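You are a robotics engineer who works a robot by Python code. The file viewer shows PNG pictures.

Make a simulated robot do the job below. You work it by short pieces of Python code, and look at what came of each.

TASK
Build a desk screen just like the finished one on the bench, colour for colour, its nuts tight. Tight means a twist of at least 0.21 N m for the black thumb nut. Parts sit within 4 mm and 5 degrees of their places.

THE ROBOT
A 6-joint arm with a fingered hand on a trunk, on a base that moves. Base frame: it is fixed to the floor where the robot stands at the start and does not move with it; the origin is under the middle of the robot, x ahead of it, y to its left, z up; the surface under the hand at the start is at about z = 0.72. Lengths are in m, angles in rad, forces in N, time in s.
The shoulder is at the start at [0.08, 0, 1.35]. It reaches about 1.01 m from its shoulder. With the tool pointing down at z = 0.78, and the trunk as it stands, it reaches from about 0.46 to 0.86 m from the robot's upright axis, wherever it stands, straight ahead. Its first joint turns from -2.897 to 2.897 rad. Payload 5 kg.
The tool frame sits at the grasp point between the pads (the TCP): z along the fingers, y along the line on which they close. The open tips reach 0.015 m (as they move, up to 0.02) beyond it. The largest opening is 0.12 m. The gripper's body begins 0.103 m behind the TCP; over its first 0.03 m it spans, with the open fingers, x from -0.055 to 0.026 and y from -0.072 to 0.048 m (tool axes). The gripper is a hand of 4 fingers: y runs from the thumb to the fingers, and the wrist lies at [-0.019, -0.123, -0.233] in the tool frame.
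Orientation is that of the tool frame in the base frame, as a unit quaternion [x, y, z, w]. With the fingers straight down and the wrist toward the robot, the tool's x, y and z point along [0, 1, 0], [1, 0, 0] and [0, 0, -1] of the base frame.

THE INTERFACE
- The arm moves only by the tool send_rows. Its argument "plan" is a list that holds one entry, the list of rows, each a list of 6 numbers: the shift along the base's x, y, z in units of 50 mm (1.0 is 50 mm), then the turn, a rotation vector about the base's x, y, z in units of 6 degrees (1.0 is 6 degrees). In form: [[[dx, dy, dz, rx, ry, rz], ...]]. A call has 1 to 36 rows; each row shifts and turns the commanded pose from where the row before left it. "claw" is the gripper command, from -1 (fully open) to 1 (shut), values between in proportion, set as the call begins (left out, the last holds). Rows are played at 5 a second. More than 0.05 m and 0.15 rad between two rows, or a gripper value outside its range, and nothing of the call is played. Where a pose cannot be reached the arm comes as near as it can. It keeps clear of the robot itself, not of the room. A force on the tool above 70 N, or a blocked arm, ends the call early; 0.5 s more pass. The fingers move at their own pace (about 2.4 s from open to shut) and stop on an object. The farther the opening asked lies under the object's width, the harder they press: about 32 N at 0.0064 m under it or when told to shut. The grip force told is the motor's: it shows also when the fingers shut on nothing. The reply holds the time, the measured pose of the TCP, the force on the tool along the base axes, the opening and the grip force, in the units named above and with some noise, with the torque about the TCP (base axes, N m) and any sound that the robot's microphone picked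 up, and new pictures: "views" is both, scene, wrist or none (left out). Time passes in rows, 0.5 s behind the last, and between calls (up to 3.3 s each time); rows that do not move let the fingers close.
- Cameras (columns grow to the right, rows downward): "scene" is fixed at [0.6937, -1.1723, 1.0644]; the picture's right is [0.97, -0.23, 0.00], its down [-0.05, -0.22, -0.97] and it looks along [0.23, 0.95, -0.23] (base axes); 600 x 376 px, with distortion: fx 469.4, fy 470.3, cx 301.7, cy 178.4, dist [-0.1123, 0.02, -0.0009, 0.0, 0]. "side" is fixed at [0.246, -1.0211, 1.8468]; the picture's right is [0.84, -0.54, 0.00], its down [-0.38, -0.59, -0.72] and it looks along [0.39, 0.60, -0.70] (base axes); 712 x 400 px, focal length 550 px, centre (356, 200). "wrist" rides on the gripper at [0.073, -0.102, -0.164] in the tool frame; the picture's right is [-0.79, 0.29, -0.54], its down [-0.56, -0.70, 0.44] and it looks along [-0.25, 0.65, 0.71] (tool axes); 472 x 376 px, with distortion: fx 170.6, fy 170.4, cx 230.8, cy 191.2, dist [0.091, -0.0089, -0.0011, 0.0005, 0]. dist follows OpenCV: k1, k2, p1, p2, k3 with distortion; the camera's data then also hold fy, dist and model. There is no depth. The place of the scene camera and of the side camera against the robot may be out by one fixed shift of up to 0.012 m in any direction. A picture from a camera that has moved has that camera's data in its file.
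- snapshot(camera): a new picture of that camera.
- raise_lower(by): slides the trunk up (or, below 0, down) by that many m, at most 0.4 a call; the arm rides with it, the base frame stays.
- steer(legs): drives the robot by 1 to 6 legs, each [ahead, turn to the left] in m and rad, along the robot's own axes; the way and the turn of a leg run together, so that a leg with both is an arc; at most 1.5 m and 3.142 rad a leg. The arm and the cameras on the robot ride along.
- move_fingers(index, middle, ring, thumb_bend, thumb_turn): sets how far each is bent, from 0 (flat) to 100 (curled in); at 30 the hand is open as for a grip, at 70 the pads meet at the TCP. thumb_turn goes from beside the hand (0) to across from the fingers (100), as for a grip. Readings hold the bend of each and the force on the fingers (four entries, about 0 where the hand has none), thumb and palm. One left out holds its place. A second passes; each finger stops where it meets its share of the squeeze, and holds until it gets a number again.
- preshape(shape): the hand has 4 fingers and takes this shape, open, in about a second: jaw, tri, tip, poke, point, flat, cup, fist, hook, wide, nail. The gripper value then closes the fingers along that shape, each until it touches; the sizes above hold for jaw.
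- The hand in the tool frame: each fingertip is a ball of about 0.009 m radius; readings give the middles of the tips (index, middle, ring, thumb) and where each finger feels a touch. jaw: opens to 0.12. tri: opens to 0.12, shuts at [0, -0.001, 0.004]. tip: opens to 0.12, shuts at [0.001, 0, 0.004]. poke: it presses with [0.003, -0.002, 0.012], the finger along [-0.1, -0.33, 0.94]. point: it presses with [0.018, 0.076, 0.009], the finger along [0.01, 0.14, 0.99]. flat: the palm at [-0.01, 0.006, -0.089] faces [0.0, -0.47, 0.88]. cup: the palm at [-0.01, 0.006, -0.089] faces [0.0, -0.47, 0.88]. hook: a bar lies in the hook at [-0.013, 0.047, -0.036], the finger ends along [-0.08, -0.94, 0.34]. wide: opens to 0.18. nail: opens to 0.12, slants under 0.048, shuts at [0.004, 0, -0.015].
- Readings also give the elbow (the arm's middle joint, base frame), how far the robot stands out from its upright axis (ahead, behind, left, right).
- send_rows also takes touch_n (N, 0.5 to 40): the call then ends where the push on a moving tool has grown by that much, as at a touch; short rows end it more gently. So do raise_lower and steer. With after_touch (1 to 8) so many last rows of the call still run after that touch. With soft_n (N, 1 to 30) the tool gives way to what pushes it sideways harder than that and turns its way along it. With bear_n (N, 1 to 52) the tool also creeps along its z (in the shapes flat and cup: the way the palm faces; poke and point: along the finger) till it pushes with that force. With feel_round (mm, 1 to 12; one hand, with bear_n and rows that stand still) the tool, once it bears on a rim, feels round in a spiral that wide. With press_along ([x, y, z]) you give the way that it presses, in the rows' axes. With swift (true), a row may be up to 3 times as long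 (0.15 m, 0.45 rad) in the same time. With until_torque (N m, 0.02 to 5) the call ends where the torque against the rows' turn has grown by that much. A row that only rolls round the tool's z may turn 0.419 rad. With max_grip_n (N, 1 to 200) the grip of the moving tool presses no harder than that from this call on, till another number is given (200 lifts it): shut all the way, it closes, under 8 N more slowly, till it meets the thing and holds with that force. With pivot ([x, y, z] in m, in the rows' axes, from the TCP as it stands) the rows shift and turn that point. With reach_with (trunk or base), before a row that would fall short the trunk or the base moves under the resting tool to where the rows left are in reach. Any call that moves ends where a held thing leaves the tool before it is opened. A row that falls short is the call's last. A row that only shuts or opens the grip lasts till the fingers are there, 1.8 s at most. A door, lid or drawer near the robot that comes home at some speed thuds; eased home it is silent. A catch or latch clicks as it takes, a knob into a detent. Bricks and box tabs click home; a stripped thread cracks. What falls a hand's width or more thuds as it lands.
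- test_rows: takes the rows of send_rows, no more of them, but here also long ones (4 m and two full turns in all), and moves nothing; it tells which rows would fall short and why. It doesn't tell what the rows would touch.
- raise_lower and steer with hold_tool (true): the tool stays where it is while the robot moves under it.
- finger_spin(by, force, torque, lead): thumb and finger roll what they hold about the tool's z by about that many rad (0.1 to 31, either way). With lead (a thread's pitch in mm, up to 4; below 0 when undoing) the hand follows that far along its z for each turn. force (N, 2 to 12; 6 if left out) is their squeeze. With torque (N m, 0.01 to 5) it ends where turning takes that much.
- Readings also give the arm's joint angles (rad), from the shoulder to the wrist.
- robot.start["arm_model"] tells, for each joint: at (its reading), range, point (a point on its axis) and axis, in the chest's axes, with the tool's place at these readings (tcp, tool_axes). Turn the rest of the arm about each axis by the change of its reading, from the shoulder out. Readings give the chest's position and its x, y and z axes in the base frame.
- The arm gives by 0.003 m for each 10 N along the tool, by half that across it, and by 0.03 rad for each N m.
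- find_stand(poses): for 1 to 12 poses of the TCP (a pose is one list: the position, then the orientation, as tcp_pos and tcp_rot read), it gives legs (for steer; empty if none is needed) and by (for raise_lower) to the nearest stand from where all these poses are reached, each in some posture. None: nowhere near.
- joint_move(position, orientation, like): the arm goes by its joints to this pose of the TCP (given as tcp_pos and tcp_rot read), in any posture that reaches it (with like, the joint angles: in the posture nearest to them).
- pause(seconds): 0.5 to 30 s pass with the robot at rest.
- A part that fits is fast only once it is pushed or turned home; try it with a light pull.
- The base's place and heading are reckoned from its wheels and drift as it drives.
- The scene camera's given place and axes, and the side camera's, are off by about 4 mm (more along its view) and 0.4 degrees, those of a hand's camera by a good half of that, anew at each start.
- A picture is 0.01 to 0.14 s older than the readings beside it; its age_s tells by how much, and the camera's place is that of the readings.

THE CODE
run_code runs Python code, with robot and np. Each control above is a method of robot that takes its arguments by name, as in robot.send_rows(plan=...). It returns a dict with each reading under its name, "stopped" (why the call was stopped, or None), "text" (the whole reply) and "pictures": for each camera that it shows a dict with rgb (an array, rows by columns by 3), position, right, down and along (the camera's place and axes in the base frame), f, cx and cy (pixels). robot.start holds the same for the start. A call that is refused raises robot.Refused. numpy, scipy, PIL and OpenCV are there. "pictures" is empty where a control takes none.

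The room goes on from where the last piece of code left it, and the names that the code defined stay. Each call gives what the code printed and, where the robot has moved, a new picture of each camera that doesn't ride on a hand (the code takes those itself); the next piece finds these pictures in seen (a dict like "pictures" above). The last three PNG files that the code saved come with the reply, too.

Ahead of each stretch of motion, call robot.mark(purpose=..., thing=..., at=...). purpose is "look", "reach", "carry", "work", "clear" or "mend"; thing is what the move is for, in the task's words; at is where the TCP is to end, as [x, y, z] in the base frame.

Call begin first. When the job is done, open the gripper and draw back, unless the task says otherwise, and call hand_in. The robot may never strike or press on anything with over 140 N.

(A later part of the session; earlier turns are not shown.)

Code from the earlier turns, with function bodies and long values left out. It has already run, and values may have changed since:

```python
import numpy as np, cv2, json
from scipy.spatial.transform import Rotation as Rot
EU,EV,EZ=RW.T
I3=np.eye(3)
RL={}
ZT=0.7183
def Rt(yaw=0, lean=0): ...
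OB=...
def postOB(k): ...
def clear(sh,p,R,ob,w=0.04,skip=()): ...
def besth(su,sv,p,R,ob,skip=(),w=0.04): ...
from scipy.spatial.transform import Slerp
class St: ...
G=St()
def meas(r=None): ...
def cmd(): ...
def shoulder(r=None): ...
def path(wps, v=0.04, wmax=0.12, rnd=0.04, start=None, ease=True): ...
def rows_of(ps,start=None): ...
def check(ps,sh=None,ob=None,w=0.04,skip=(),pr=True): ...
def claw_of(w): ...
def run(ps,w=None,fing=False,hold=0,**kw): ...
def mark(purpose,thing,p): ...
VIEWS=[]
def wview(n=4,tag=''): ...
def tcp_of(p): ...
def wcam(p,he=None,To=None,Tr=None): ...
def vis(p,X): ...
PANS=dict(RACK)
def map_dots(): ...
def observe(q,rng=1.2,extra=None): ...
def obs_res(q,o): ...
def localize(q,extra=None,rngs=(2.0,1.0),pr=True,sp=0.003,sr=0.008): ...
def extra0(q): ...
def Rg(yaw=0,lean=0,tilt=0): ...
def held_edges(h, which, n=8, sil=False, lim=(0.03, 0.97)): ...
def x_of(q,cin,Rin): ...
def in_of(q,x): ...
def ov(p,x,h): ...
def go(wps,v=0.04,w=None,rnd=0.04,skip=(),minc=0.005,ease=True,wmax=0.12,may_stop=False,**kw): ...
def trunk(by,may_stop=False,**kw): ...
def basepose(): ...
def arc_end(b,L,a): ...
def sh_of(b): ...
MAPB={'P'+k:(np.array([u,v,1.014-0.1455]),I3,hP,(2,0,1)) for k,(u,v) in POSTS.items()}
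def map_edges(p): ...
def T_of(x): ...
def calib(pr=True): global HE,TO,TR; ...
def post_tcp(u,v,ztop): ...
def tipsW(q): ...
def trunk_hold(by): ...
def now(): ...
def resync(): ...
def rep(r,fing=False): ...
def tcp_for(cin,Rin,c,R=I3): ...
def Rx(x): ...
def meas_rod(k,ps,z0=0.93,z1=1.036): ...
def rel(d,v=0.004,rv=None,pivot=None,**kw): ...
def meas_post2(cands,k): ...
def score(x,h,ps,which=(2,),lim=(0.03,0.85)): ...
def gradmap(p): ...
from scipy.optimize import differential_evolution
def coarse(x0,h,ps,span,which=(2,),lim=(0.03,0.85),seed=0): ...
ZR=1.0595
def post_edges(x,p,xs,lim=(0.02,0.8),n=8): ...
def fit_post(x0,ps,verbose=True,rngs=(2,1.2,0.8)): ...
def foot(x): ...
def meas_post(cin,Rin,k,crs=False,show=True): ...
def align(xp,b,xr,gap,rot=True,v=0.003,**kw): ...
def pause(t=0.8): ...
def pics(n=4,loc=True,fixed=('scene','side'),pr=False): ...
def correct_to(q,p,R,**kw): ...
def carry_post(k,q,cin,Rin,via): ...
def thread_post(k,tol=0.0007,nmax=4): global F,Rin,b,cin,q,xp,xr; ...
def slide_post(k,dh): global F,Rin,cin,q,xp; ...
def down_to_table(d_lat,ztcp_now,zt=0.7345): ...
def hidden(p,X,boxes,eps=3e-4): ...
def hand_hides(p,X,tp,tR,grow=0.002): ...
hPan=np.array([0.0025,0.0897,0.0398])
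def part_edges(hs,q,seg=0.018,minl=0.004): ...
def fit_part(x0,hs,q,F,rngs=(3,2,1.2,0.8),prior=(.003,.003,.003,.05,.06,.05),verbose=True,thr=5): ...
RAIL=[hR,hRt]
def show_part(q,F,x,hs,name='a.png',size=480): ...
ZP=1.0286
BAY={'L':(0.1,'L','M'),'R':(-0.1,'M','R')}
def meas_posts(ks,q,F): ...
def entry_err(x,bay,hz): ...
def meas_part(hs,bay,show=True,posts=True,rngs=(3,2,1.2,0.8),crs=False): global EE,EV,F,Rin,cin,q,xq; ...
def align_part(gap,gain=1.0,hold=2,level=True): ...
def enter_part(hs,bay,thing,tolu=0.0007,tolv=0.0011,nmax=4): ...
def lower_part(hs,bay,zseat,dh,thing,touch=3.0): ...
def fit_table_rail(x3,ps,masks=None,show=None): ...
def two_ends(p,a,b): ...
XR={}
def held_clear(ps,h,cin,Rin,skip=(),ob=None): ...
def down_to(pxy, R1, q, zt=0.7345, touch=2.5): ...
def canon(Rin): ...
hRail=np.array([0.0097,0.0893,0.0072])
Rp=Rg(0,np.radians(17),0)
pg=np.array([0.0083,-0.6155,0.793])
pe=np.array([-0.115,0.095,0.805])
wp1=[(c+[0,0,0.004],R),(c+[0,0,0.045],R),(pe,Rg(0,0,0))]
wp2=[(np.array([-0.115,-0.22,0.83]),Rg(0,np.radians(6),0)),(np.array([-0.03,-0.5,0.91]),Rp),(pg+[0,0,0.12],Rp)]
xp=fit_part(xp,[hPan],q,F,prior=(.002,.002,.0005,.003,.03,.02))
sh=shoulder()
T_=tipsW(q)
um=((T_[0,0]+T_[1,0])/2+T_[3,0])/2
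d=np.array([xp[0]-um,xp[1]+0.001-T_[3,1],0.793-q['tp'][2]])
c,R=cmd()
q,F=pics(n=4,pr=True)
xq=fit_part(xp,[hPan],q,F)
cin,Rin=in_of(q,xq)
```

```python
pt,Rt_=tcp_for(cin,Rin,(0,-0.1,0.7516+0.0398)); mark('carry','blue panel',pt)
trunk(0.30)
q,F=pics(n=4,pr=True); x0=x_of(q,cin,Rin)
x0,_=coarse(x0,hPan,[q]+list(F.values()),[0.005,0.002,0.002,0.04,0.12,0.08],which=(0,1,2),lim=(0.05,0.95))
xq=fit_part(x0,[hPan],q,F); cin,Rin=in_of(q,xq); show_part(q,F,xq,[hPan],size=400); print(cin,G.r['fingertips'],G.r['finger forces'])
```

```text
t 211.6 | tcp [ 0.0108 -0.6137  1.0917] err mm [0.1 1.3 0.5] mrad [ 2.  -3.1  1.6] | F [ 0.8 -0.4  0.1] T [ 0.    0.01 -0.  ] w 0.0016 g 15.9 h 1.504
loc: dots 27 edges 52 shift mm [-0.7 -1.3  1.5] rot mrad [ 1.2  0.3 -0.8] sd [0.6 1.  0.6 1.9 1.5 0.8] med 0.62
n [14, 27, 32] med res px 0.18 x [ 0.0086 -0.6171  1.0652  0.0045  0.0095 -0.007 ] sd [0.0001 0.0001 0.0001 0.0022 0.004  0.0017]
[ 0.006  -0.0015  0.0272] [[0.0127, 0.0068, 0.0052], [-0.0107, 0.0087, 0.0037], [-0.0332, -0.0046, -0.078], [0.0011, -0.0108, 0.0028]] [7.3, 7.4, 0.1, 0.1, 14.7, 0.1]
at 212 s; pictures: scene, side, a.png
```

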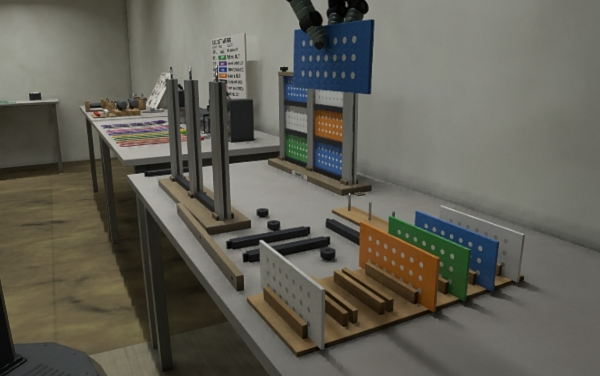

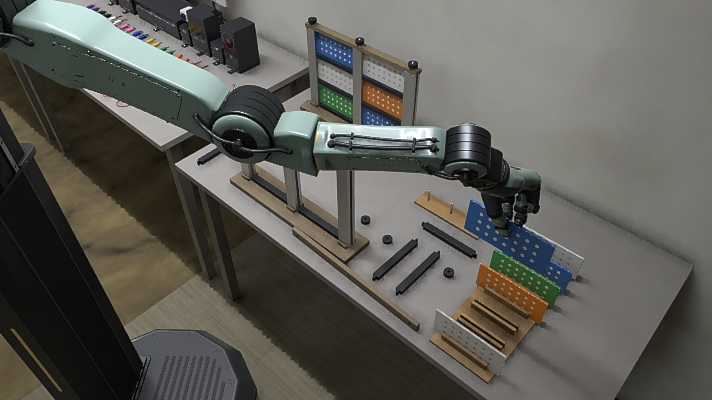

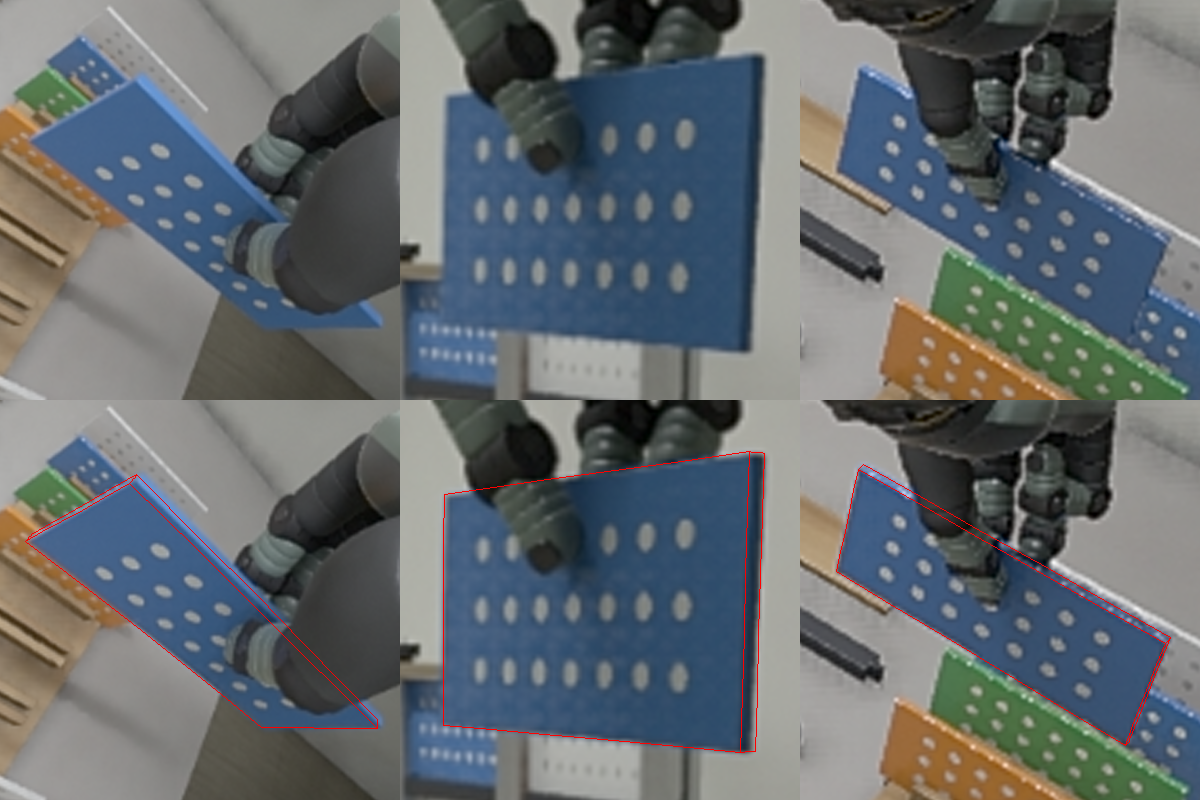

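```python
def to_bay(hs,bay,pre=(),gap=0.005,side=-1,off=(0,0,0),ztr=0.022,rnd=0.022,v=0.04):
    hf=np.max(hs,0); vc=BAY[bay][0]
    pt,Rt_=tcp_for(cin,Rin,(0,vc,ZP+hf[2]+gap)); pt=pt+np.array(off); zt=pt[2]-gap+(ZR-ZP)+ztr
    wp=[(np.array([p[0],p[1],zt if p[2] is None else p[2]]),Rt_ if R is None else R) for p,R in pre]+[(np.r_[pt[0],pt[1]+side*0.004,zt],Rt_),(pt,Rt_)]
    ps=path(wp,v=v,rnd=rnd); hc=held_clear(ps[:-2],hf,cin,Rin); print('held',hc,np.round([p for p,_ in ps][-4:],3).tolist()); assert hc[0]>0.006
    go(wp,v=v,rnd=rnd,hold=1,fing=True)
    meas_part(hs,bay)
to_bay([hPan],'R',pre=[((0.005,-0.42,None),None)])
```

```text
held (0.0114, 'rodR', 13) [[0.002, -0.133, 1.149], [0.001, -0.103, 1.138], [0.001, -0.099, 1.113], [0.001, -0.098, 1.101]]
rows 16 clear 0.088 rodM/20 at row 15; joint margin 0.21 at row 12
t 215.3 | tcp [-0.     -0.0955  1.1011] err mm [-1.1  2.2 -0.1] mrad [ 0.9 -1.3  2.8] | F [ 0.6  0.3 -0.3] T [-0.   -0.   -0.01] w 0.0016 g 15.8 h 1.504
   ff [6.9, 7.0, 0.0, 0.2, 13.9, 0.0] tips [[0.0127, 0.0068, 0.0052], [-0.011, 0.0069, 0.0037], [-0.0332, -0.0046, -0.078], [0.0011, -0.0108, 0.0028]]
   >> touch: [[0.0127, 0.0007, 0.0038], [-0.0108, 0.0012, 0.0047], -, [0.0006, -0.0044, 0.0031]]
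n [13, 29, 29] med res px 0.14 x [-0.0012 -0.0989  1.0758  0.0098  0.0145 -0.007 ] sd [0.0002 0.0002 0.0002 0.0028 0.0028 0.0018]
ends (du,gap) mm [[-1.5, 8.3], [-2.5, 6.6]] dv 1.7 rot mrad [10. 15. -7.] in hand [ 0.0049 -0.0014  0.026 ] posts {'M': [0.4, 0.2, -0.0], 'R': [0.2, -0.6, 4.2]}
at 215 s; pictures: scene, side, a.png
```

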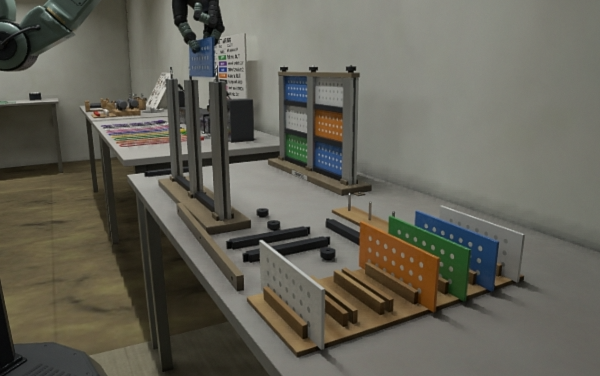

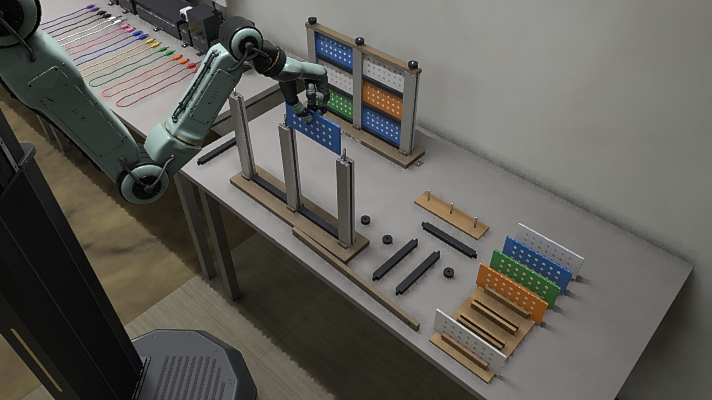

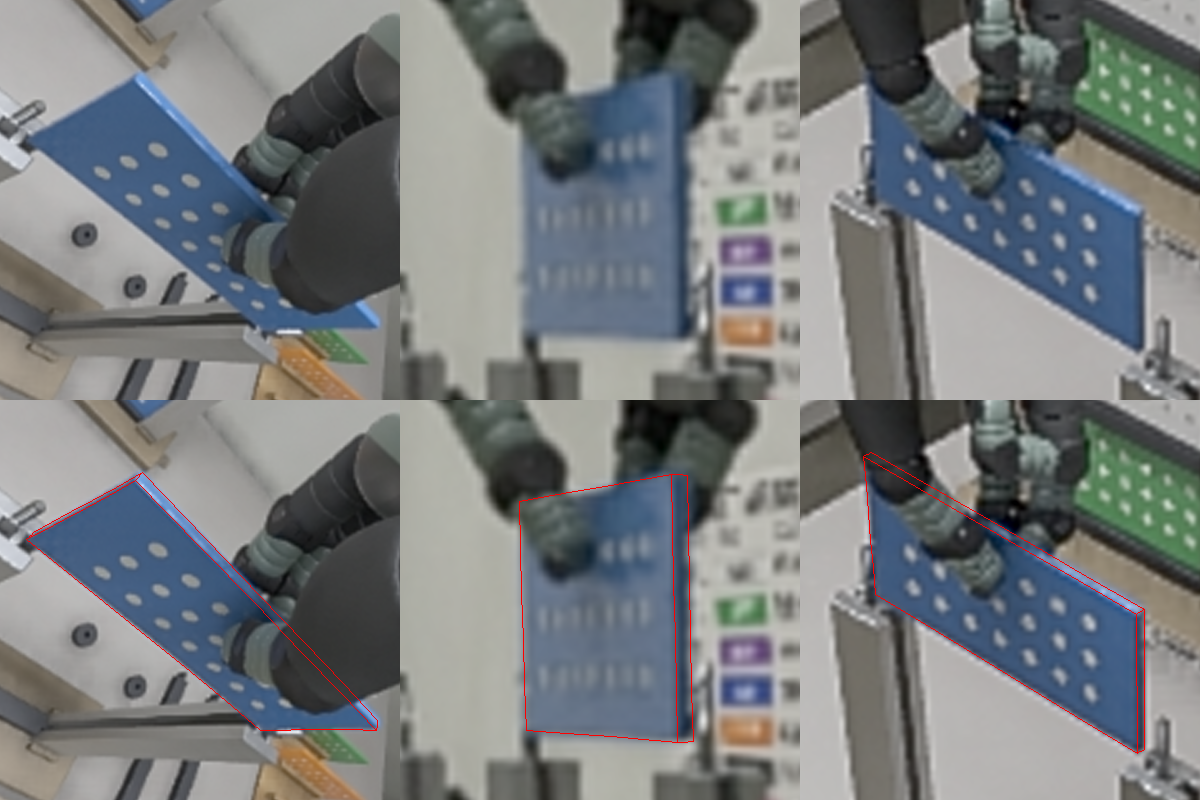

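```python
def align_part(gap,gain=1.0,hold=2,level=True,hz=0.0072):
    du=EE[:,0].mean(); dyaw=(EE[0,0]-EE[1,0])/0.172; dlev=-(EE[0,1]-EE[1,1])/0.172
    rv=np.array([dlev if (level and abs(dlev)>0.008) else 0,-xq[4] if abs(xq[4])>(0.03 if hz<0.01 else 0.012) else 0,dyaw*gain if abs(dyaw)>0.004 else 0])
    g=EE[:,1].mean() if rv[0] else EE[:,1].min()
    pv=xq[:3]+Rx(xq)@[0,0,-hz]-q['tp']+G.now[0]
    return rel([-du*gain,-EV*gain,gap-g],v=0.0025,rv=rv,pivot=pv,wmax=0.015,hold=hold)
def enter_part(hs,bay,thing,tolu=0.0008,tolv=0.0011,nmax=4,touch=None):
    for i in range(nmax+1):
        k=1.3 if i>0 else 1
        if np.abs(EE[:,0]).max()<tolu*k and abs(EV)<tolv*k and EE[:,1].min()<0.005: break
        if i==nmax: print('not aligned'); return False
        align_part(0.002,1.0 if np.abs(EE[:,0]).max()>0.0018 else 0.8,hz=hs[0][2])
        meas_part(hs,bay,show=False,posts=False)
    c,R=cmd(); e=np.array([-EE[:,0].mean(),-EV,0])*0.5; g=EE[:,1].max()
    kw=dict(touch_n=touch) if touch else {}
    r=run([(c+e+[0,0,-z],R) for z in np.linspace(0.0008,g+0.004,5)],hold=1,**kw)
    meas_part(hs,bay,posts=False)
    return EE[:,1].max()<-0.0015
ok=enter_part([hPan],'R','blue panel',touch=3); print(ok)
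```

```text
rows 3 clear 0.086 rodM/20 at row 2; joint margin 0.36 at row 0
t 216.4 | tcp [ 0.001  -0.0978  1.0971] err mm [-1.2  0.9  1.3] mrad [ 3.7 -1.5 -3.6] | F [-0.2 -0.3 -0.6] T [ 0.01 -0.02 -0.  ] w 0.0016 g 16.1 h 1.504
n [14, 30, 29] med res px 0.13 x [ 0.0014 -0.0995  1.0712 -0.001   0.0023 -0.0088] sd [0.0001 0.0001 0.0002 0.0027 0.0027 0.0018]
ends (du,gap) mm [[1.7, 2.7], [0.4, 2.8]] dv 0.6 rot mrad [-1.  2. -9.] in hand [ 0.0061 -0.001   0.0261] posts {'M': [0.4, 0.2, -0.0], 'R': [0.2, -0.6, 4.2]}
rows 1 clear 0.086 rodR/26 at row 0; joint margin 0.37 at row 0
t 217.1 | tcp [-0.0006 -0.0977  1.0952] err mm [-1.9  1.6  0.1] mrad [ 2.1 -1.9 -0.3] | F [-0.1 -0.5 -0.7] T [ 0.   -0.02 -0.03] w 0.0016 g 16.4 h 1.504
n [14, 30, 29] med res px 0.13 x [-0.0002 -0.1004  1.0703 -0.0074  0.005  -0.003 ] sd [0.0001 0.0001 0.0001 0.0023 0.0028 0.002 ]
ends (du,gap) mm [[-0.5, 1.3], [-0.8, 2.5]] dv -0.5 rot mrad [-7.  5. -3.] in hand [ 0.0059 -0.0009  0.0263] posts {'M': [0.4, 0.2, -0.0], 'R': [0.2, -0.6, 4.2]}
t 218.5 | tcp [ 0.0001 -0.0981  1.0875] err mm [-1.5  0.9 -1. ] mrad [ 3.1 -1.2 -2.2] | F [0.  0.8 0.2] T [ 0.03  0.   -0.  ] w 0.0016 g 16.1 h 1.504
n [14, 28, 29] med res px 0.15 x [ 0.     -0.1005  1.063  -0.0018  0.0008 -0.0036] sd [0.0001 0.0002 0.0002 0.0033 0.0027 0.002 ]
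ends (du,gap) mm [[-0.1, -5.6], [-0.5, -5.3]] dv -0.3 rot mrad [-2.  1. -4.] in hand [ 0.006  -0.001   0.0262] posts {'M': [0.4, 0.2, -0.0], 'R': [0.2, -0.6, 4.2]}
True
at 219 s; pictures: scene, side, a.png
```

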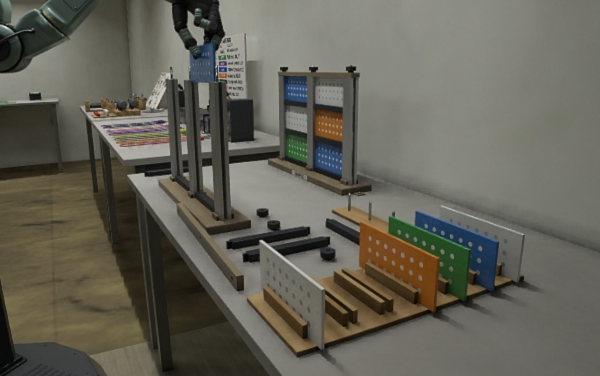

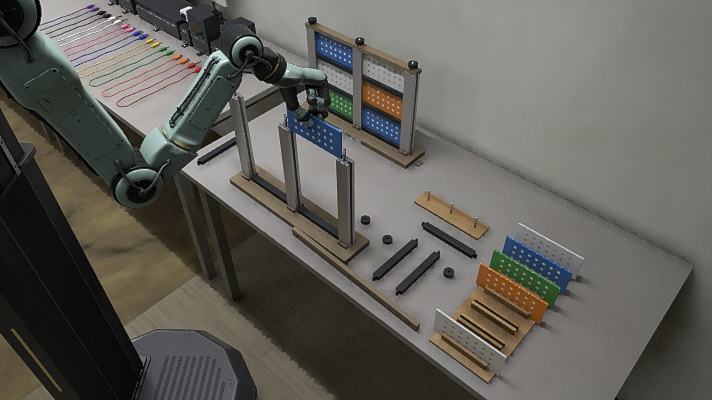

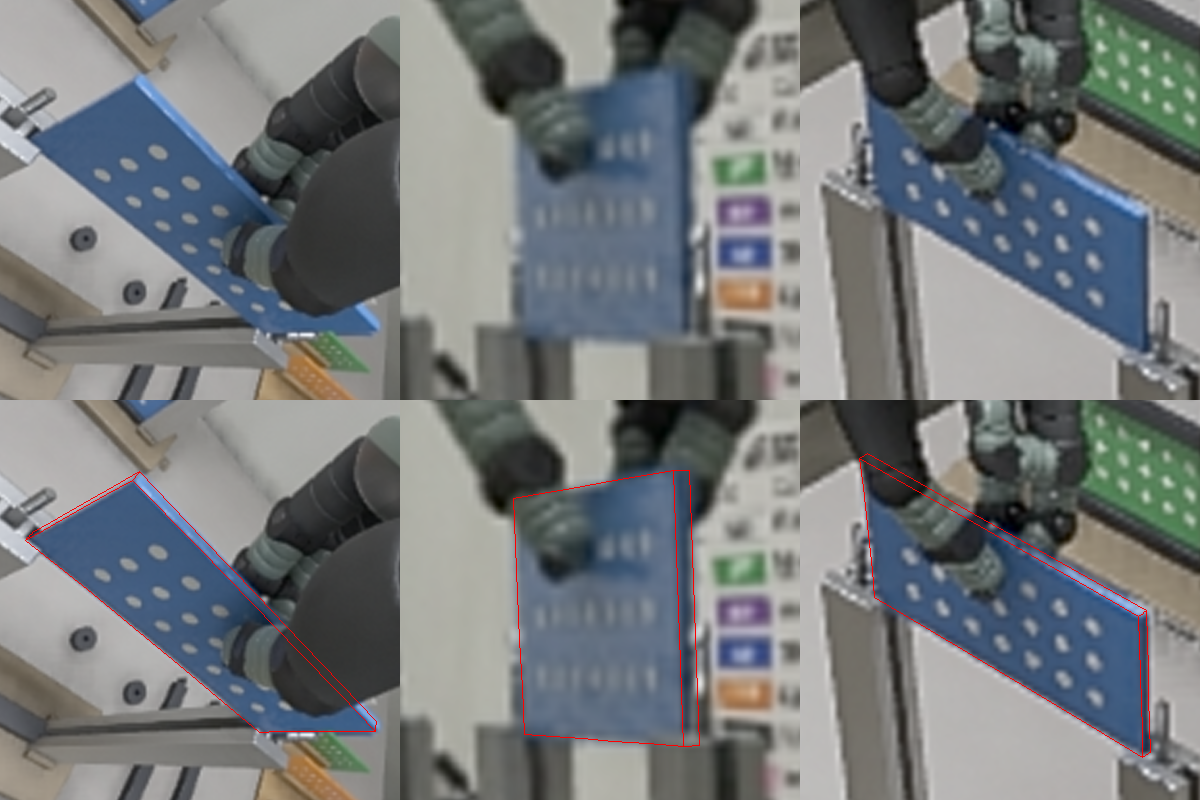

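```python
lower_part([hPan],'R',0.7525,0.229,'blue panel')
```

```text
clear 0.017756642128792136 arm part 0.029653519615008155
rows 3 clear 0.066 rodR/26 at row 2; joint margin 0.39 at row 0
t 219.6 | tcp [ 0.0026 -0.0977  1.0594] err mm [0.7 1.  0.5] mrad [ 3.2 -1.8 -2.2] | F [ 0.7 -0.2 -0.4] T [-0.01  0.    0.  ] w 0.0016 g 15.6 h 1.504
t 222.8 | tcp [ 0.0018 -0.0984  0.8312] err mm [-0.1  0.3  1.3] mrad [ 4.1 -2.2 -1.1] | F [-1.1 -1.1 -0.3] T [ 0.01 -0.01  0.01] w 0.0016 g 16.5 h 1.276
n [9, 13, 14] med res px 0.07 x [ 0.0012 -0.0998  0.8049  0.0037  0.0022  0.0024] sd [0.0005 0.003  0.0006 0.0107 0.0034 0.008 ]
ends (du,gap) mm [[0.6, -263.2], [1.2, -263.9]] dv 0.5 rot mrad [4. 2. 2.] in hand [ 0.0059 -0.0012  0.0259] posts {'M': [0.4, 0.2, -0.0], 'R': [0.2, -0.6, 4.2]}
t 224.5 | tcp [ 0.0022 -0.1002  0.8201] err mm [0. 0. 0.] mrad [0. 0. 0.] | F [ 0.2 -0.1  0.8] T [ 0.03 -0.01 -0.01] w 0.0016 g 15.5 h 1.276
   ff [7.4, 7.1, 0.0, 0.0, 14.5, 0.1] tips [[0.0127, 0.0068, 0.0052], [-0.011, 0.0069, 0.0037], [-0.0332, -0.0046, -0.078], [0.0011, -0.0108, 0.0028]]
   >> touch: [[0.0125, 0.0014, 0.0037], [-0.0108, 0.0011, 0.0035], -, [0.0004, -0.0037, 0.0031]]
   >> stopped in row 6: the force on the tool changed by as much as was asked; the commanded pose now lies on the row's line, as far along as the tool got
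n [9, 12, 13] med res px 0.08 x [ 0.0008 -0.1001  0.7935  0.0128  0.009   0.0052] sd [0.0005 0.003  0.0007 0.0155 0.0043 0.0119]
ends (du,gap) mm [[-0.4, -273.8], [0.7, -276.0]] dv 0.6 rot mrad [13.  9.  5.] in hand [ 0.0059 -0.0011  0.0259] posts {'M': [0.4, 0.2, -0.0], 'R': [0.2, -0.6, 4.2]}
bottom 0.7536952865830227 seat 0.7525
at 225 s; pictures: scene, side, a.png
```

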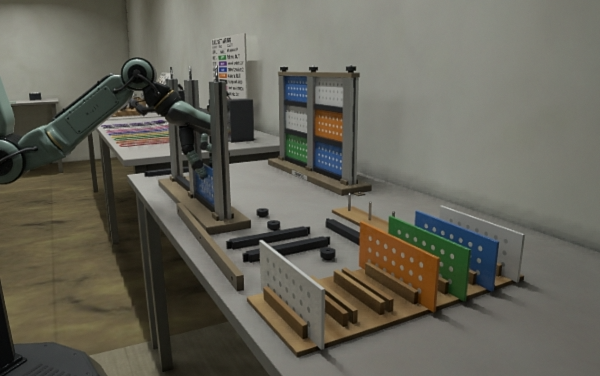

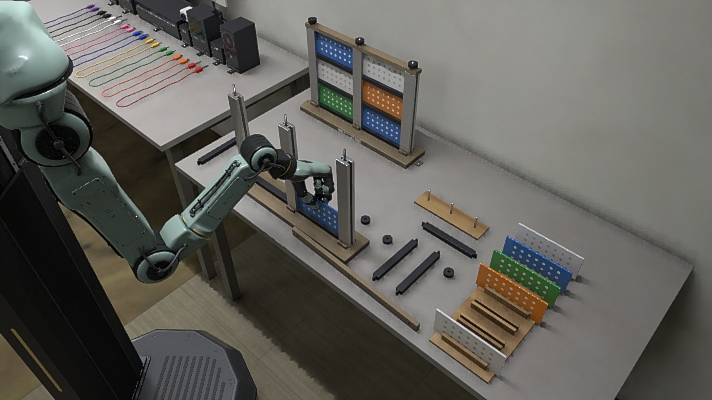

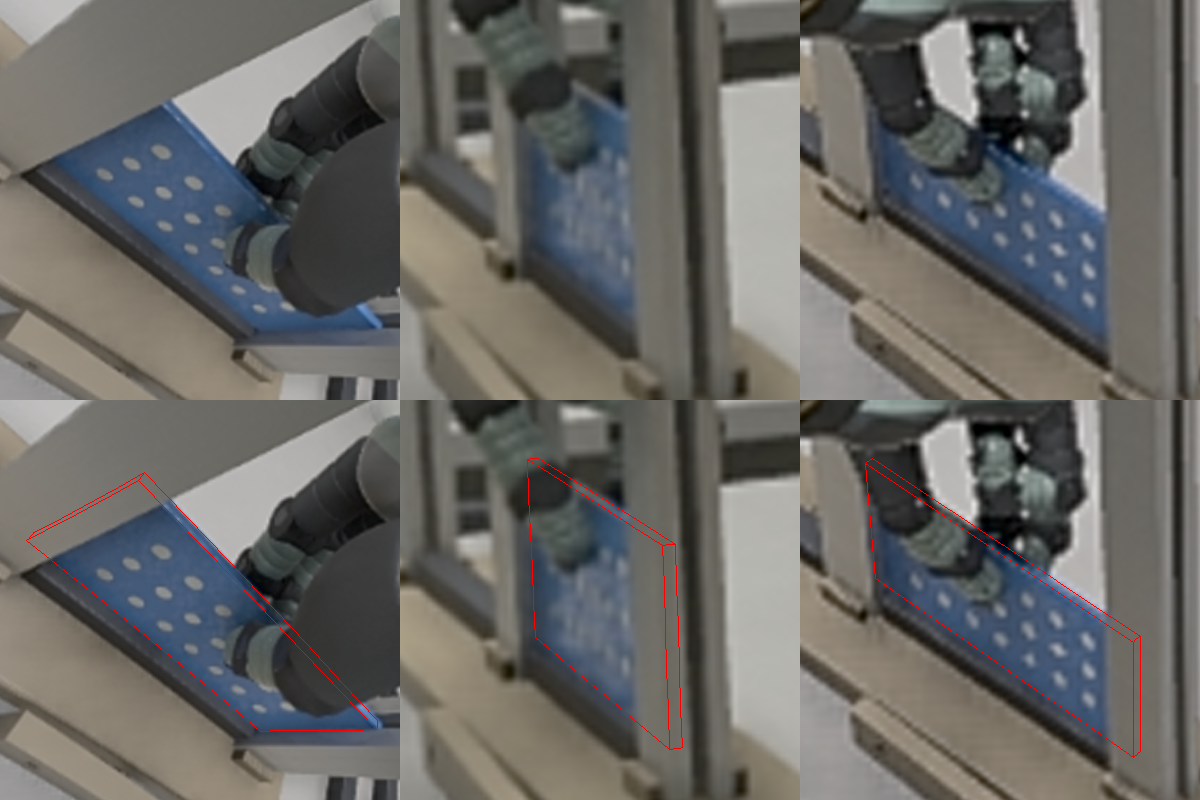

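```python
MAPB['pR0']=(np.array([0,-0.1,0.7932]),I3,hPan,()); OB['panR']=((0,-0.1,0.785),(0.003,0.09,0.048))
sh=shoulder(); c,R=cmd()
Rl2=Rg(RL['l2'][2]-np.pi,np.radians(-4.5),-0.03); pg=np.array([0.0249,0.3843,0.735])
for h in(1.25,1.276,1.29):
    print(h,[round(clear(np.r_[sh[:2],h],pg+[0,0,dz],Rl2,OB,0.036)[1],2) for dz in(0,0.02,0.04,0.06)])
def opt_path(mk,bounds,sh,st,w,seed=0,cw=6,maxiter=25,extra=None,cmax=0.025,mmax=0.2):
    def f(z):
        wp=mk(z); ps=path(wp,start=st); cs=[clear(sh,p,R,OB,w) for p,R in ps]
        cmin=min(x[0] for x in cs); mm=min(x[1] for x in cs)
        if extra: cmin=min(cmin,extra(ps))
        L=sum(np.linalg.norm(a[0]-b[0]) for a,b in zip(ps[1:],ps[:-1]))
        return -min(cw*min(cmin,cmax),min(mm,mmax))-0.2*(cw*min(cmin,cmax)+min(mm,mmax))+0.002*len(ps)+0.05*L
    r=differential_evolution(f,bounds,seed=seed,maxiter=maxiter,popsize=6,polish=False); return r.x,mk(r.x)
pe=np.array([-0.11,-0.085,0.865]); Re=Rg(0,np.radians(5),0)
mk=lambda z:[(np.array([z[0],0.05,z[1]]),Rg(z[2],np.radians(z[7]),0)),(np.array([z[3],z[4],z[5]]),Rg(z[6],np.radians(-4),-0.03)),(pg+[0,0,0.03],Rl2)]
import time; t0=time.time()
z,wp2=opt_path(mk,[(-0.14,-0.07),(0.77,0.86),(-0.5,0.5),(-0.12,0.0),(0.25,0.4),(0.765,0.82),(-1.4,0.2),(-8,8)],sh,(pe,Re),0.06,maxiter=12)
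print(z,time.time()-t0); check(path(wp2,start=(pe,Re)),w=0.06)
```

```text
1.25 [np.float64(0.07), np.float64(0.01), np.float64(-0.04), np.float64(-0.09)]
1.276 [np.float64(0.13), np.float64(0.09), np.float64(0.03), np.float64(-0.03)]
1.29 [-1, np.float64(0.14), np.float64(0.07), np.float64(0.01)]
[-0.1304  0.8487 -0.133  -0.0819  0.395   0.7674 -0.1718 -6.2267] 13.491452693939209
rows 26 clear 0.025 pL/25 at row 9; joint margin 0.04 at row 23
at 225 s; pictures: none, as the robot has not moved
```

```python
wp1=[(c+[0,0,0.004],R),(c+[0,0,0.04],R),(pe,Re)]
wp2=[(np.array([-0.13,0.05,0.845]),Rg(-0.1,np.radians(-4),0)),(np.array([-0.085,0.39,0.768]),Rg(-0.25,np.radians(-4),-0.03)),(pg+[0,0,0.024],Rl2)]
ps1=path(wp1,rnd=0.02); ps2=path(wp2,start=wp1[-1]); check(ps1,w=0.026); check(ps2,w=0.06)
OB['l2']=((0.0259,0.3843,0.7258),(0.09,0.012,0.008))
print([(np.round(p,3).tolist(),round(clear(sh,p,R,OB,0.04)[1],2)) for p,R in ps2[-9:]]); OB.pop('l2')
print(robot.test_rows(plan=[rows_of(ps1+ps2+[(pg,Rl2)])])['text'])
```

```text
rows 6 clear 0.019 pM/13 at row 0; joint margin 0.13 at row 5
rows 25 clear 0.027 pL/19 at row 8; joint margin 0.05 at row 21
[([-0.045, 0.388, 0.765], np.float64(0.19)), ([-0.035, 0.387, 0.764], np.float64(0.15)), ([-0.025, 0.387, 0.763], np.float64(0.12)), ([-0.015, 0.386, 0.762], np.float64(0.09)), ([-0.005, 0.386, 0.761], np.float64(0.06)), ([0.005, 0.385, 0.761], np.float64(0.05)), ([0.015, 0.385, 0.76], np.float64(0.05)), ([0.022, 0.384, 0.759], np.float64(0.07)), ([0.025, 0.384, 0.759], np.float64(0.08))]
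every row is in reach
fingertips at the last pose, as now bent (base frame): [[0.642, 0.373, 0.732], [0.62, 0.367, 0.732], [0.589, 0.373, 0.811], [0.625, 0.387, 0.733]]
at 225 s; pictures: scene, side
```

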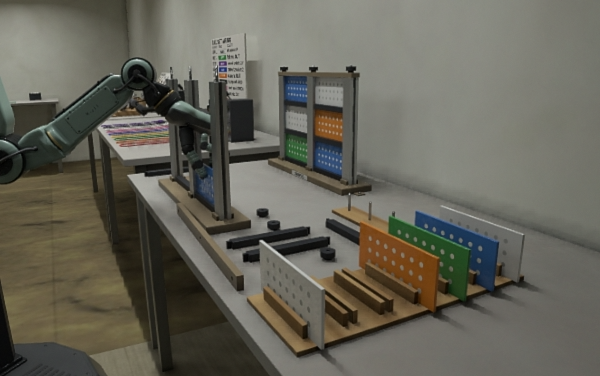

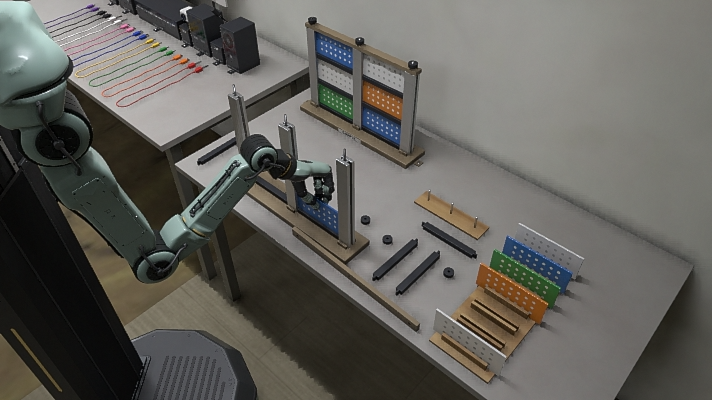

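```python
mark('clear','blue panel',pe)
run([],w=0.024,hold=2)
go(wp1,rnd=0.02)
mark('reach','rail',pg)
rep(robot.preshape(shape='tip'))
go(wp2,w=0.036,max_grip_n=14,fing=True)
q,F=pics(n=4,pr=True)
x0=np.array([RL['l2'][0],RL['l2'][1],ZT+0.0078,0,0,RL['l2'][2]])
XR['l2']=fit_part(x0,RAIL,q,F,prior=(.003,.003,.0005,.003,.003,.03)); show_part(q,F,XR['l2'],RAIL,'a.png',size=400); print(q['tp'],tipsW(q))
```

```text
t 226.3 | tcp [ 0.0022 -0.1003  0.8198] err mm [ 0.1 -0.  -0.3] mrad [-0.1  0.2 -0. ] | F [-0.1 -0.1  0.6] T [-0.01  0.02  0.  ] w 0.0252 g 0.0 h 1.276
rows 6 clear 0.019 pM/13 at row 0; joint margin 0.13 at row 5
t 228.0 | tcp [-0.1098 -0.0833  0.867 ] err mm [0.2 1.7 2. ] mrad [0.2 0.3 7.1] | F [ 0.5  0.2 -0.2] T [-0.01 -0.01  0.01] w 0.0252 g 0.2 h 1.276
t 228.9 | tcp [-0.1097 -0.0834  0.8673] err mm [0.3 1.6 2.3] mrad [-0.2  2.   6.1] | F [-0.2  0.1  0.3] T [-0.01 -0.01  0.03] w 0.1201 g 0.1 h 1.276
rows 25 clear 0.032 pL/19 at row 8; joint margin 0.05 at row 21
t 234.4 | tcp [0.0244 0.3901 0.7591] err mm [-0.5  5.8  0.1] mrad [-1.   3.3  2.6] | F [-0.2 -0.6  0.1] T [ 0.05 -0.01  0.02] w 0.0358 g 0.0 h 1.276
   ff [0.0, 0.0, 0.0, 0.0, 0.0, 0.0] tips [[0.0012, 0.0274, 0.0045], [-0.0106, -0.004, -0.0543], [-0.0328, -0.0082, -0.065], [-0.0008, -0.0279, 0.0027]]
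loc: dots 0 edges 89 shift mm [ 2.9 -0.4  1. ] rot mrad [-2.2 -0.4 -4.5] sd [0.6 1.2 1.4 1.4 1.4 0.6] med 0.57
n [18, 17, 19] med res px 0.1 x [ 0.0276  0.3846  0.7244 -0.0001 -0.0013  1.5939] sd [0.0002 0.0002 0.0002 0.0027 0.0032 0.0035]
[0.0269 0.3896 0.7603] [[ 0.0289  0.3621  0.7568]
 [ 0.0121  0.3951  0.8135]
 [-0.0109  0.3991  0.8223]
 [ 0.0258  0.4174  0.7566]]
at 234 s; pictures: scene, side, a.png
```

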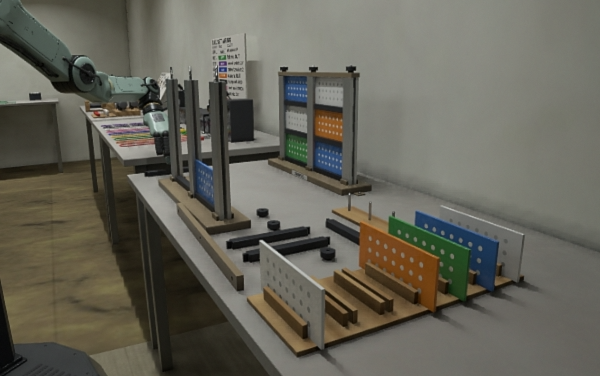

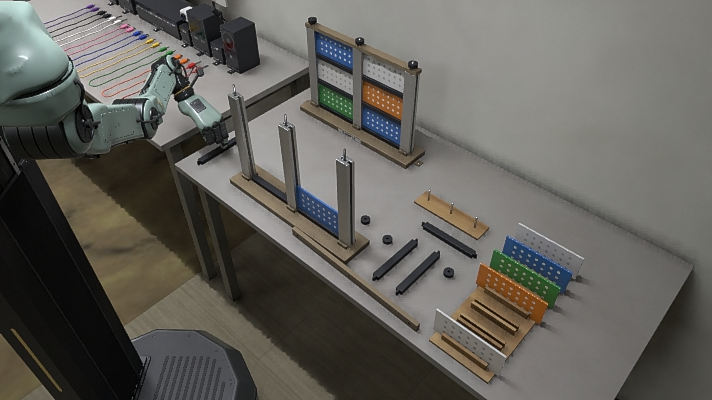

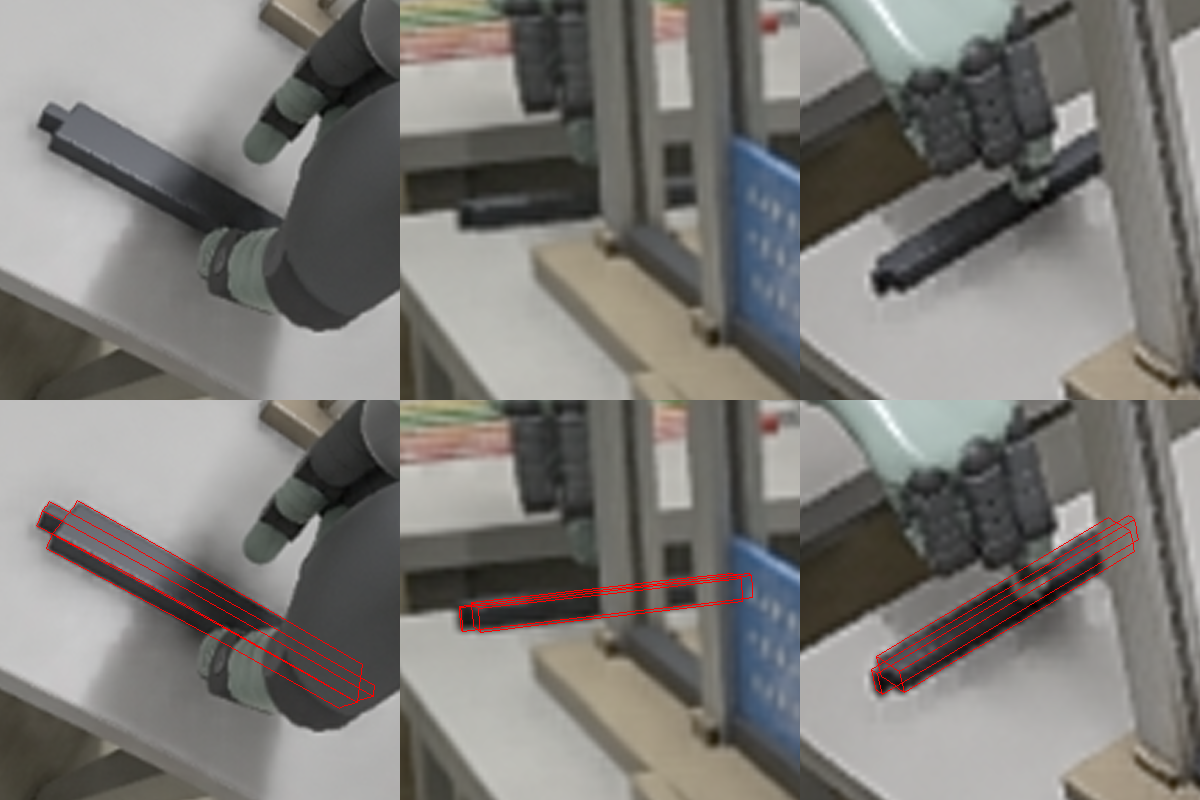

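```python
VIEWS.pop()
r=down_to([0.0262,0.3850],Rl2,q,zt=0.7355)
q,F=pics(n=3,loc=False); x=fit_part(XR['l2'],RAIL,q,{},prior=(.003,.003,.0005,.003,.003,.03)); print(in_of(q,x)[0],q['tp'])
assert r['stopped'] and q['tp'][2]<0.737 and abs(in_of(q,x)[0][1])<0.005
r=run([],w=0,hold=3,max_grip_n=14,fing=True)
q,F=pics(n=3,loc=False)
x=fit_part(x,RAIL,q,{},prior=(.003,.003,.001,.01,.01,.03)); cin,Rin=in_of(q,x); Rin=canon(Rin); print(cin,Rot.from_matrix(Rin).as_euler('xyz'))
```

```text
t 236.9 | tcp [0.0251 0.385  0.7334] err mm [0. 0. 0.] mrad [0. 0. 0.] | F [ 0.  -0.3  1.1] T [ 0.01 -0.03  0.  ] w 0.0357 g 0.0 h 1.276
   ff [0.0, 0.0, 0.0, 0.0, 0.6, 0.0] tips [[0.0012, 0.0274, 0.0045], [-0.0106, -0.004, -0.0543], [-0.0328, -0.0082, -0.065], [-0.0008, -0.0279, 0.0027]]
   >> touch: [-, -, -, [-0.0009, -0.0311, 0.0154]]
   >> stopped in row 10: the force on the tool changed by as much as was asked; the commanded pose now lies on the row's line, as far along as the tool got
n [17] med res px 0.08 x [ 0.0255  0.3847  0.7246  0.     -0.0021  1.5964] sd [0.0002 0.0004 0.0005 0.003  0.0033 0.0042]
[-0.0003  0.      0.0088] [0.0251 0.385  0.7334]
t 238.6 | tcp [0.0253 0.3849 0.7335] err mm [ 0.2 -0.1  0.2] mrad [ 0.1 -0.4 -0.6] | F [-0.1  0.4  1.7] T [ 0.04 -0.   -0.02] w 0.0136 g 14.1 h 1.276
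   ff [13.4, 0.1, 0.1, 0.0, 14.6, 0.0] tips [[0.002, 0.0156, 0.0052], [-0.0111, -0.0056, -0.0631], [-0.0333, -0.0078, -0.0718], [-0.0002, -0.0184, 0.0038]]
   >> touch: [[0.0018, 0.0091, 0.0057], -, -, [0.0017, -0.0121, 0.0051]]
n [17] med res px 0.04 x [ 0.0253  0.3846  0.7247  0.0012 -0.0299  1.6242] sd [0.0002 0.0005 0.0008 0.0092 0.0185 0.0098]
[-0.0007  0.0001  0.0088] [ 3.0806 -0.0444  1.5446]
at 239 s; pictures: scene, side
```

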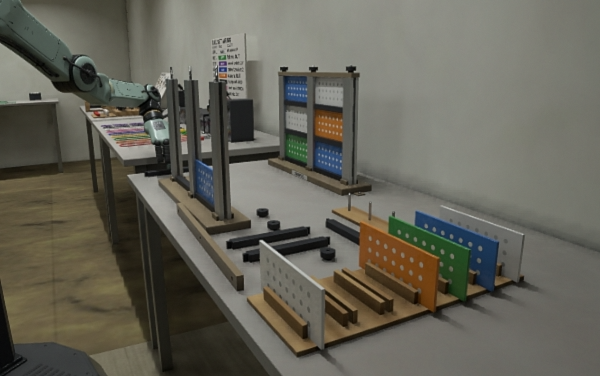

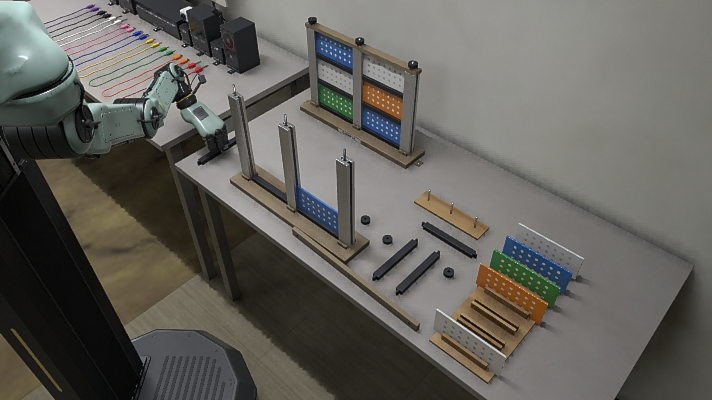

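```python
RAIL[0][2]=RAIL[1][2]=0.0076
pt,Rt_=tcp_for(cin,Rin,(0,-0.1,0.833+0.008)); mark('carry','rail',pt)
trunk(0.275)
q,F=pics(n=4,pr=True); x0=x_of(q,cin,Rin)
x0,_=coarse(x0,RAIL[0],[q]+list(F.values()),[0.003,0.003,0.002,0.05,0.05,0.1],which=(0,1,2),lim=(0.05,0.95))
xq=fit_part(x0,RAIL,q,F); cin,Rin=in_of(q,xq); show_part(q,F,xq,RAIL,size=400); print(cin,G.r['fingertips'])
pt,Rt_=tcp_for(cin,Rin,(0,-0.1,ZP+0.0076+0.004)); print(pt,Rot.from_matrix(Rt_@Rt(0).T).as_rotvec())
c,R=cmd(); sl=Slerp([0,1],Rot.from_matrix([R,Rt_]))
for um,vm,zm,fr in((0.03,0.36,1.03,0.2),(0.03,0.35,1.04,0.4),(0.03,0.36,1.02,0.4)):
  for u2,v2,fr2 in((0.03,0.31,0.7),(0.03,0.31,0.85)):
    wp=[(np.array([um,vm,zm]),sl(fr).as_matrix()),(np.array([u2,v2,1.098]),sl(fr2).as_matrix()),(np.array([0.01,0.2,1.098]),Rt_),(np.r_[pt[0],pt[1]+0.01,1.098],Rt_),(pt,Rt_)]
    ps=path(wp,rnd=0.022); print(um,vm,zm,fr,u2,v2,fr2,held_clear(ps[:-3],hRail,cin,Rin),end=' '); check(ps,w=0.019)
print(G.r['stands out'],basepose())
```

```text
t 242.4 | tcp [0.0244 0.3845 1.0088] err mm [-0.8 -0.5  0.5] mrad [-1.3  2.2  2.4] | F [ 0.3  0.4 -0.2] T [-0.02  0.04  0.  ] w 0.0138 g 14.6 h 1.552
loc: dots 87 edges 89 shift mm [ 0.8 -0.1  0.1] rot mrad [-1.6 -0.7 -3.8] sd [0.5 0.3 0.4 0.6 0.7 0.5] med 0.35
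n [17, 19, 23] med res px 0.11 x [ 0.025   0.3833  0.9995  0.0052  0.0077 -1.5195] sd [0.0002 0.0002 0.0002 0.0083 0.0093 0.0028]
[-0.0007  0.0007  0.0096] [[0.002, 0.0156, 0.0052], [-0.0111, -0.0029, -0.0691], [-0.0323, -0.0046, -0.0775], [-0.0002, -0.018, 0.0029]]
[-0.0011 -0.1     1.0498] [ 0.0794 -0.0352 -0.0266]
0.03 0.36 1.03 0.2 0.03 0.31 0.7 (0.0222, 'rodL', 11) rows 23 clear 0.047 pR/26 at row 22; joint margin 0.11 at row 1
0.03 0.36 1.03 0.2 0.03 0.31 0.85 (0.0221, 'rodL', 11) rows 24 clear 0.047 pR/26 at row 23; joint margin 0.11 at row 1
0.03 0.35 1.04 0.4 0.03 0.31 0.7 (0.0222, 'rodL', 11) rows 23 clear 0.047 pR/26 at row 22; joint margin 0.12 at row 1
0.03 0.35 1.04 0.4 0.03 0.31 0.85 (0.0221, 'rodL', 11) rows 24 clear 0.047 pR/26 at row 23; joint margin 0.12 at row 1
0.03 0.36 1.02 0.4 0.03 0.31 0.7 (0.0222, 'rodL', 11) rows 23 clear 0.047 pR/26 at row 22; joint margin 0.14 at row 1
0.03 0.36 1.02 0.4 0.03 0.31 0.85 (0.0221, 'rodL', 11) rows 24 clear 0.047 pR/26 at row 23; joint margin 0.14 at row 1
[0.296, 0.296, 0.758, 0.338] [-0.5423  0.099  -0.8568]
at 242 s; pictures: scene, side, a.png
```

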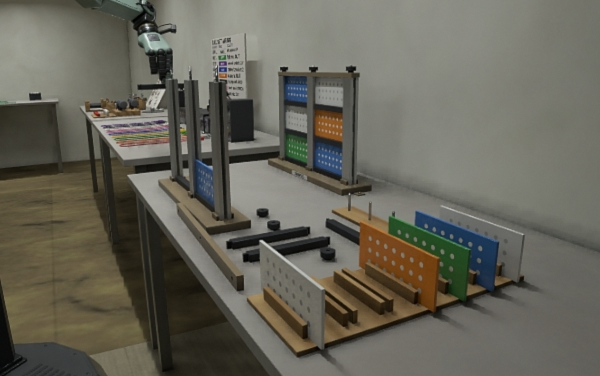

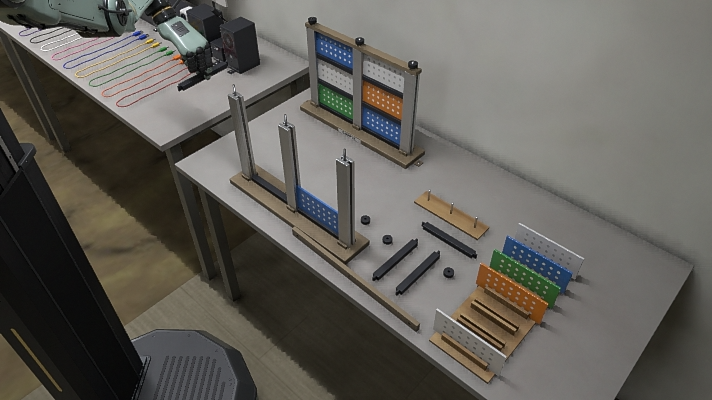

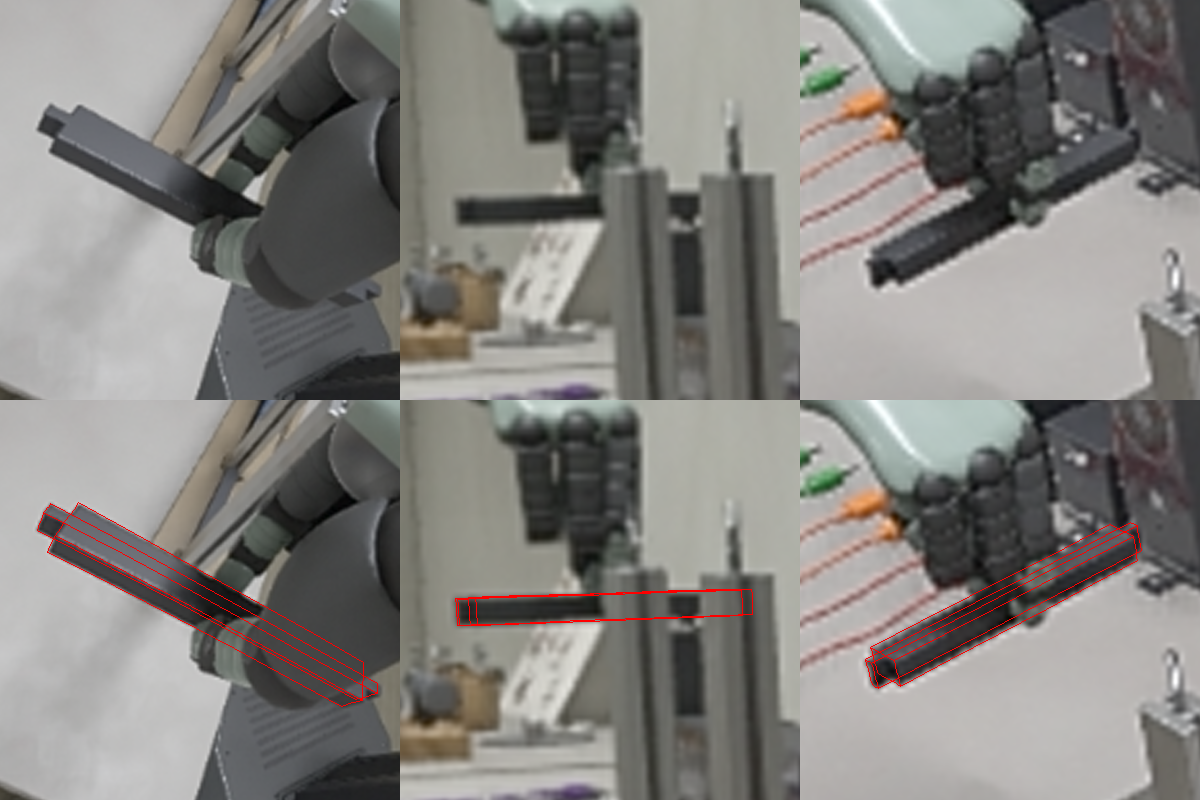

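```python
to_bay(RAIL,'R',pre=[((0.03,0.36,1.025),sl(0.35).as_matrix()),((0.03,0.31,None),sl(0.7).as_matrix()),((0.01,0.18,None),None)],side=1,off=(0.001,0.002,0))
```

```text
held (0.0121, 'rodM', 20) [[0.001, -0.065, 1.099], [0.0, -0.093, 1.087], [-0.0, -0.097, 1.062], [-0.0, -0.098, 1.051]]
rows 23 clear 0.049 pR/26 at row 22; joint margin 0.13 at row 1
t 247.3 | tcp [-0.0015 -0.1015  1.0503] err mm [-1.5 -3.4 -0.5] mrad [-0.1  0.2 -2.7] | F [-0.6  0.2 -0.6] T [ 0.02 -0.01 -0.  ] w 0.0138 g 14.1 h 1.552
   ff [13.6, 0.0, 0.0, 0.1, 13.5, 0.0] tips [[0.002, 0.0156, 0.0052], [-0.0111, -0.0029, -0.0691], [-0.0323, -0.0046, -0.0775], [-0.0002, -0.018, 0.0029]]
   >> touch: [[0.0013, 0.0098, 0.0053], -, -, [0.0, -0.0097, 0.0045]]
n [18, 18, 28] med res px 0.13 x [-0.0019 -0.1033  1.0427 -0.0095 -0.0164 -0.0054] sd [0.0001 0.0002 0.0002 0.0026 0.0115 0.0024]
ends (du,gap) mm [[-1.7, 5.7], [-2.2, 7.3]] dv -2.7 rot mrad [-10. -16.  -5.] in hand [-0.0004  0.0005  0.0091] posts {'M': [0.1, -0.4, 19.1], 'R': [0.0, -0.9, 3.8]}
at 247 s; pictures: scene, side, a.png
```

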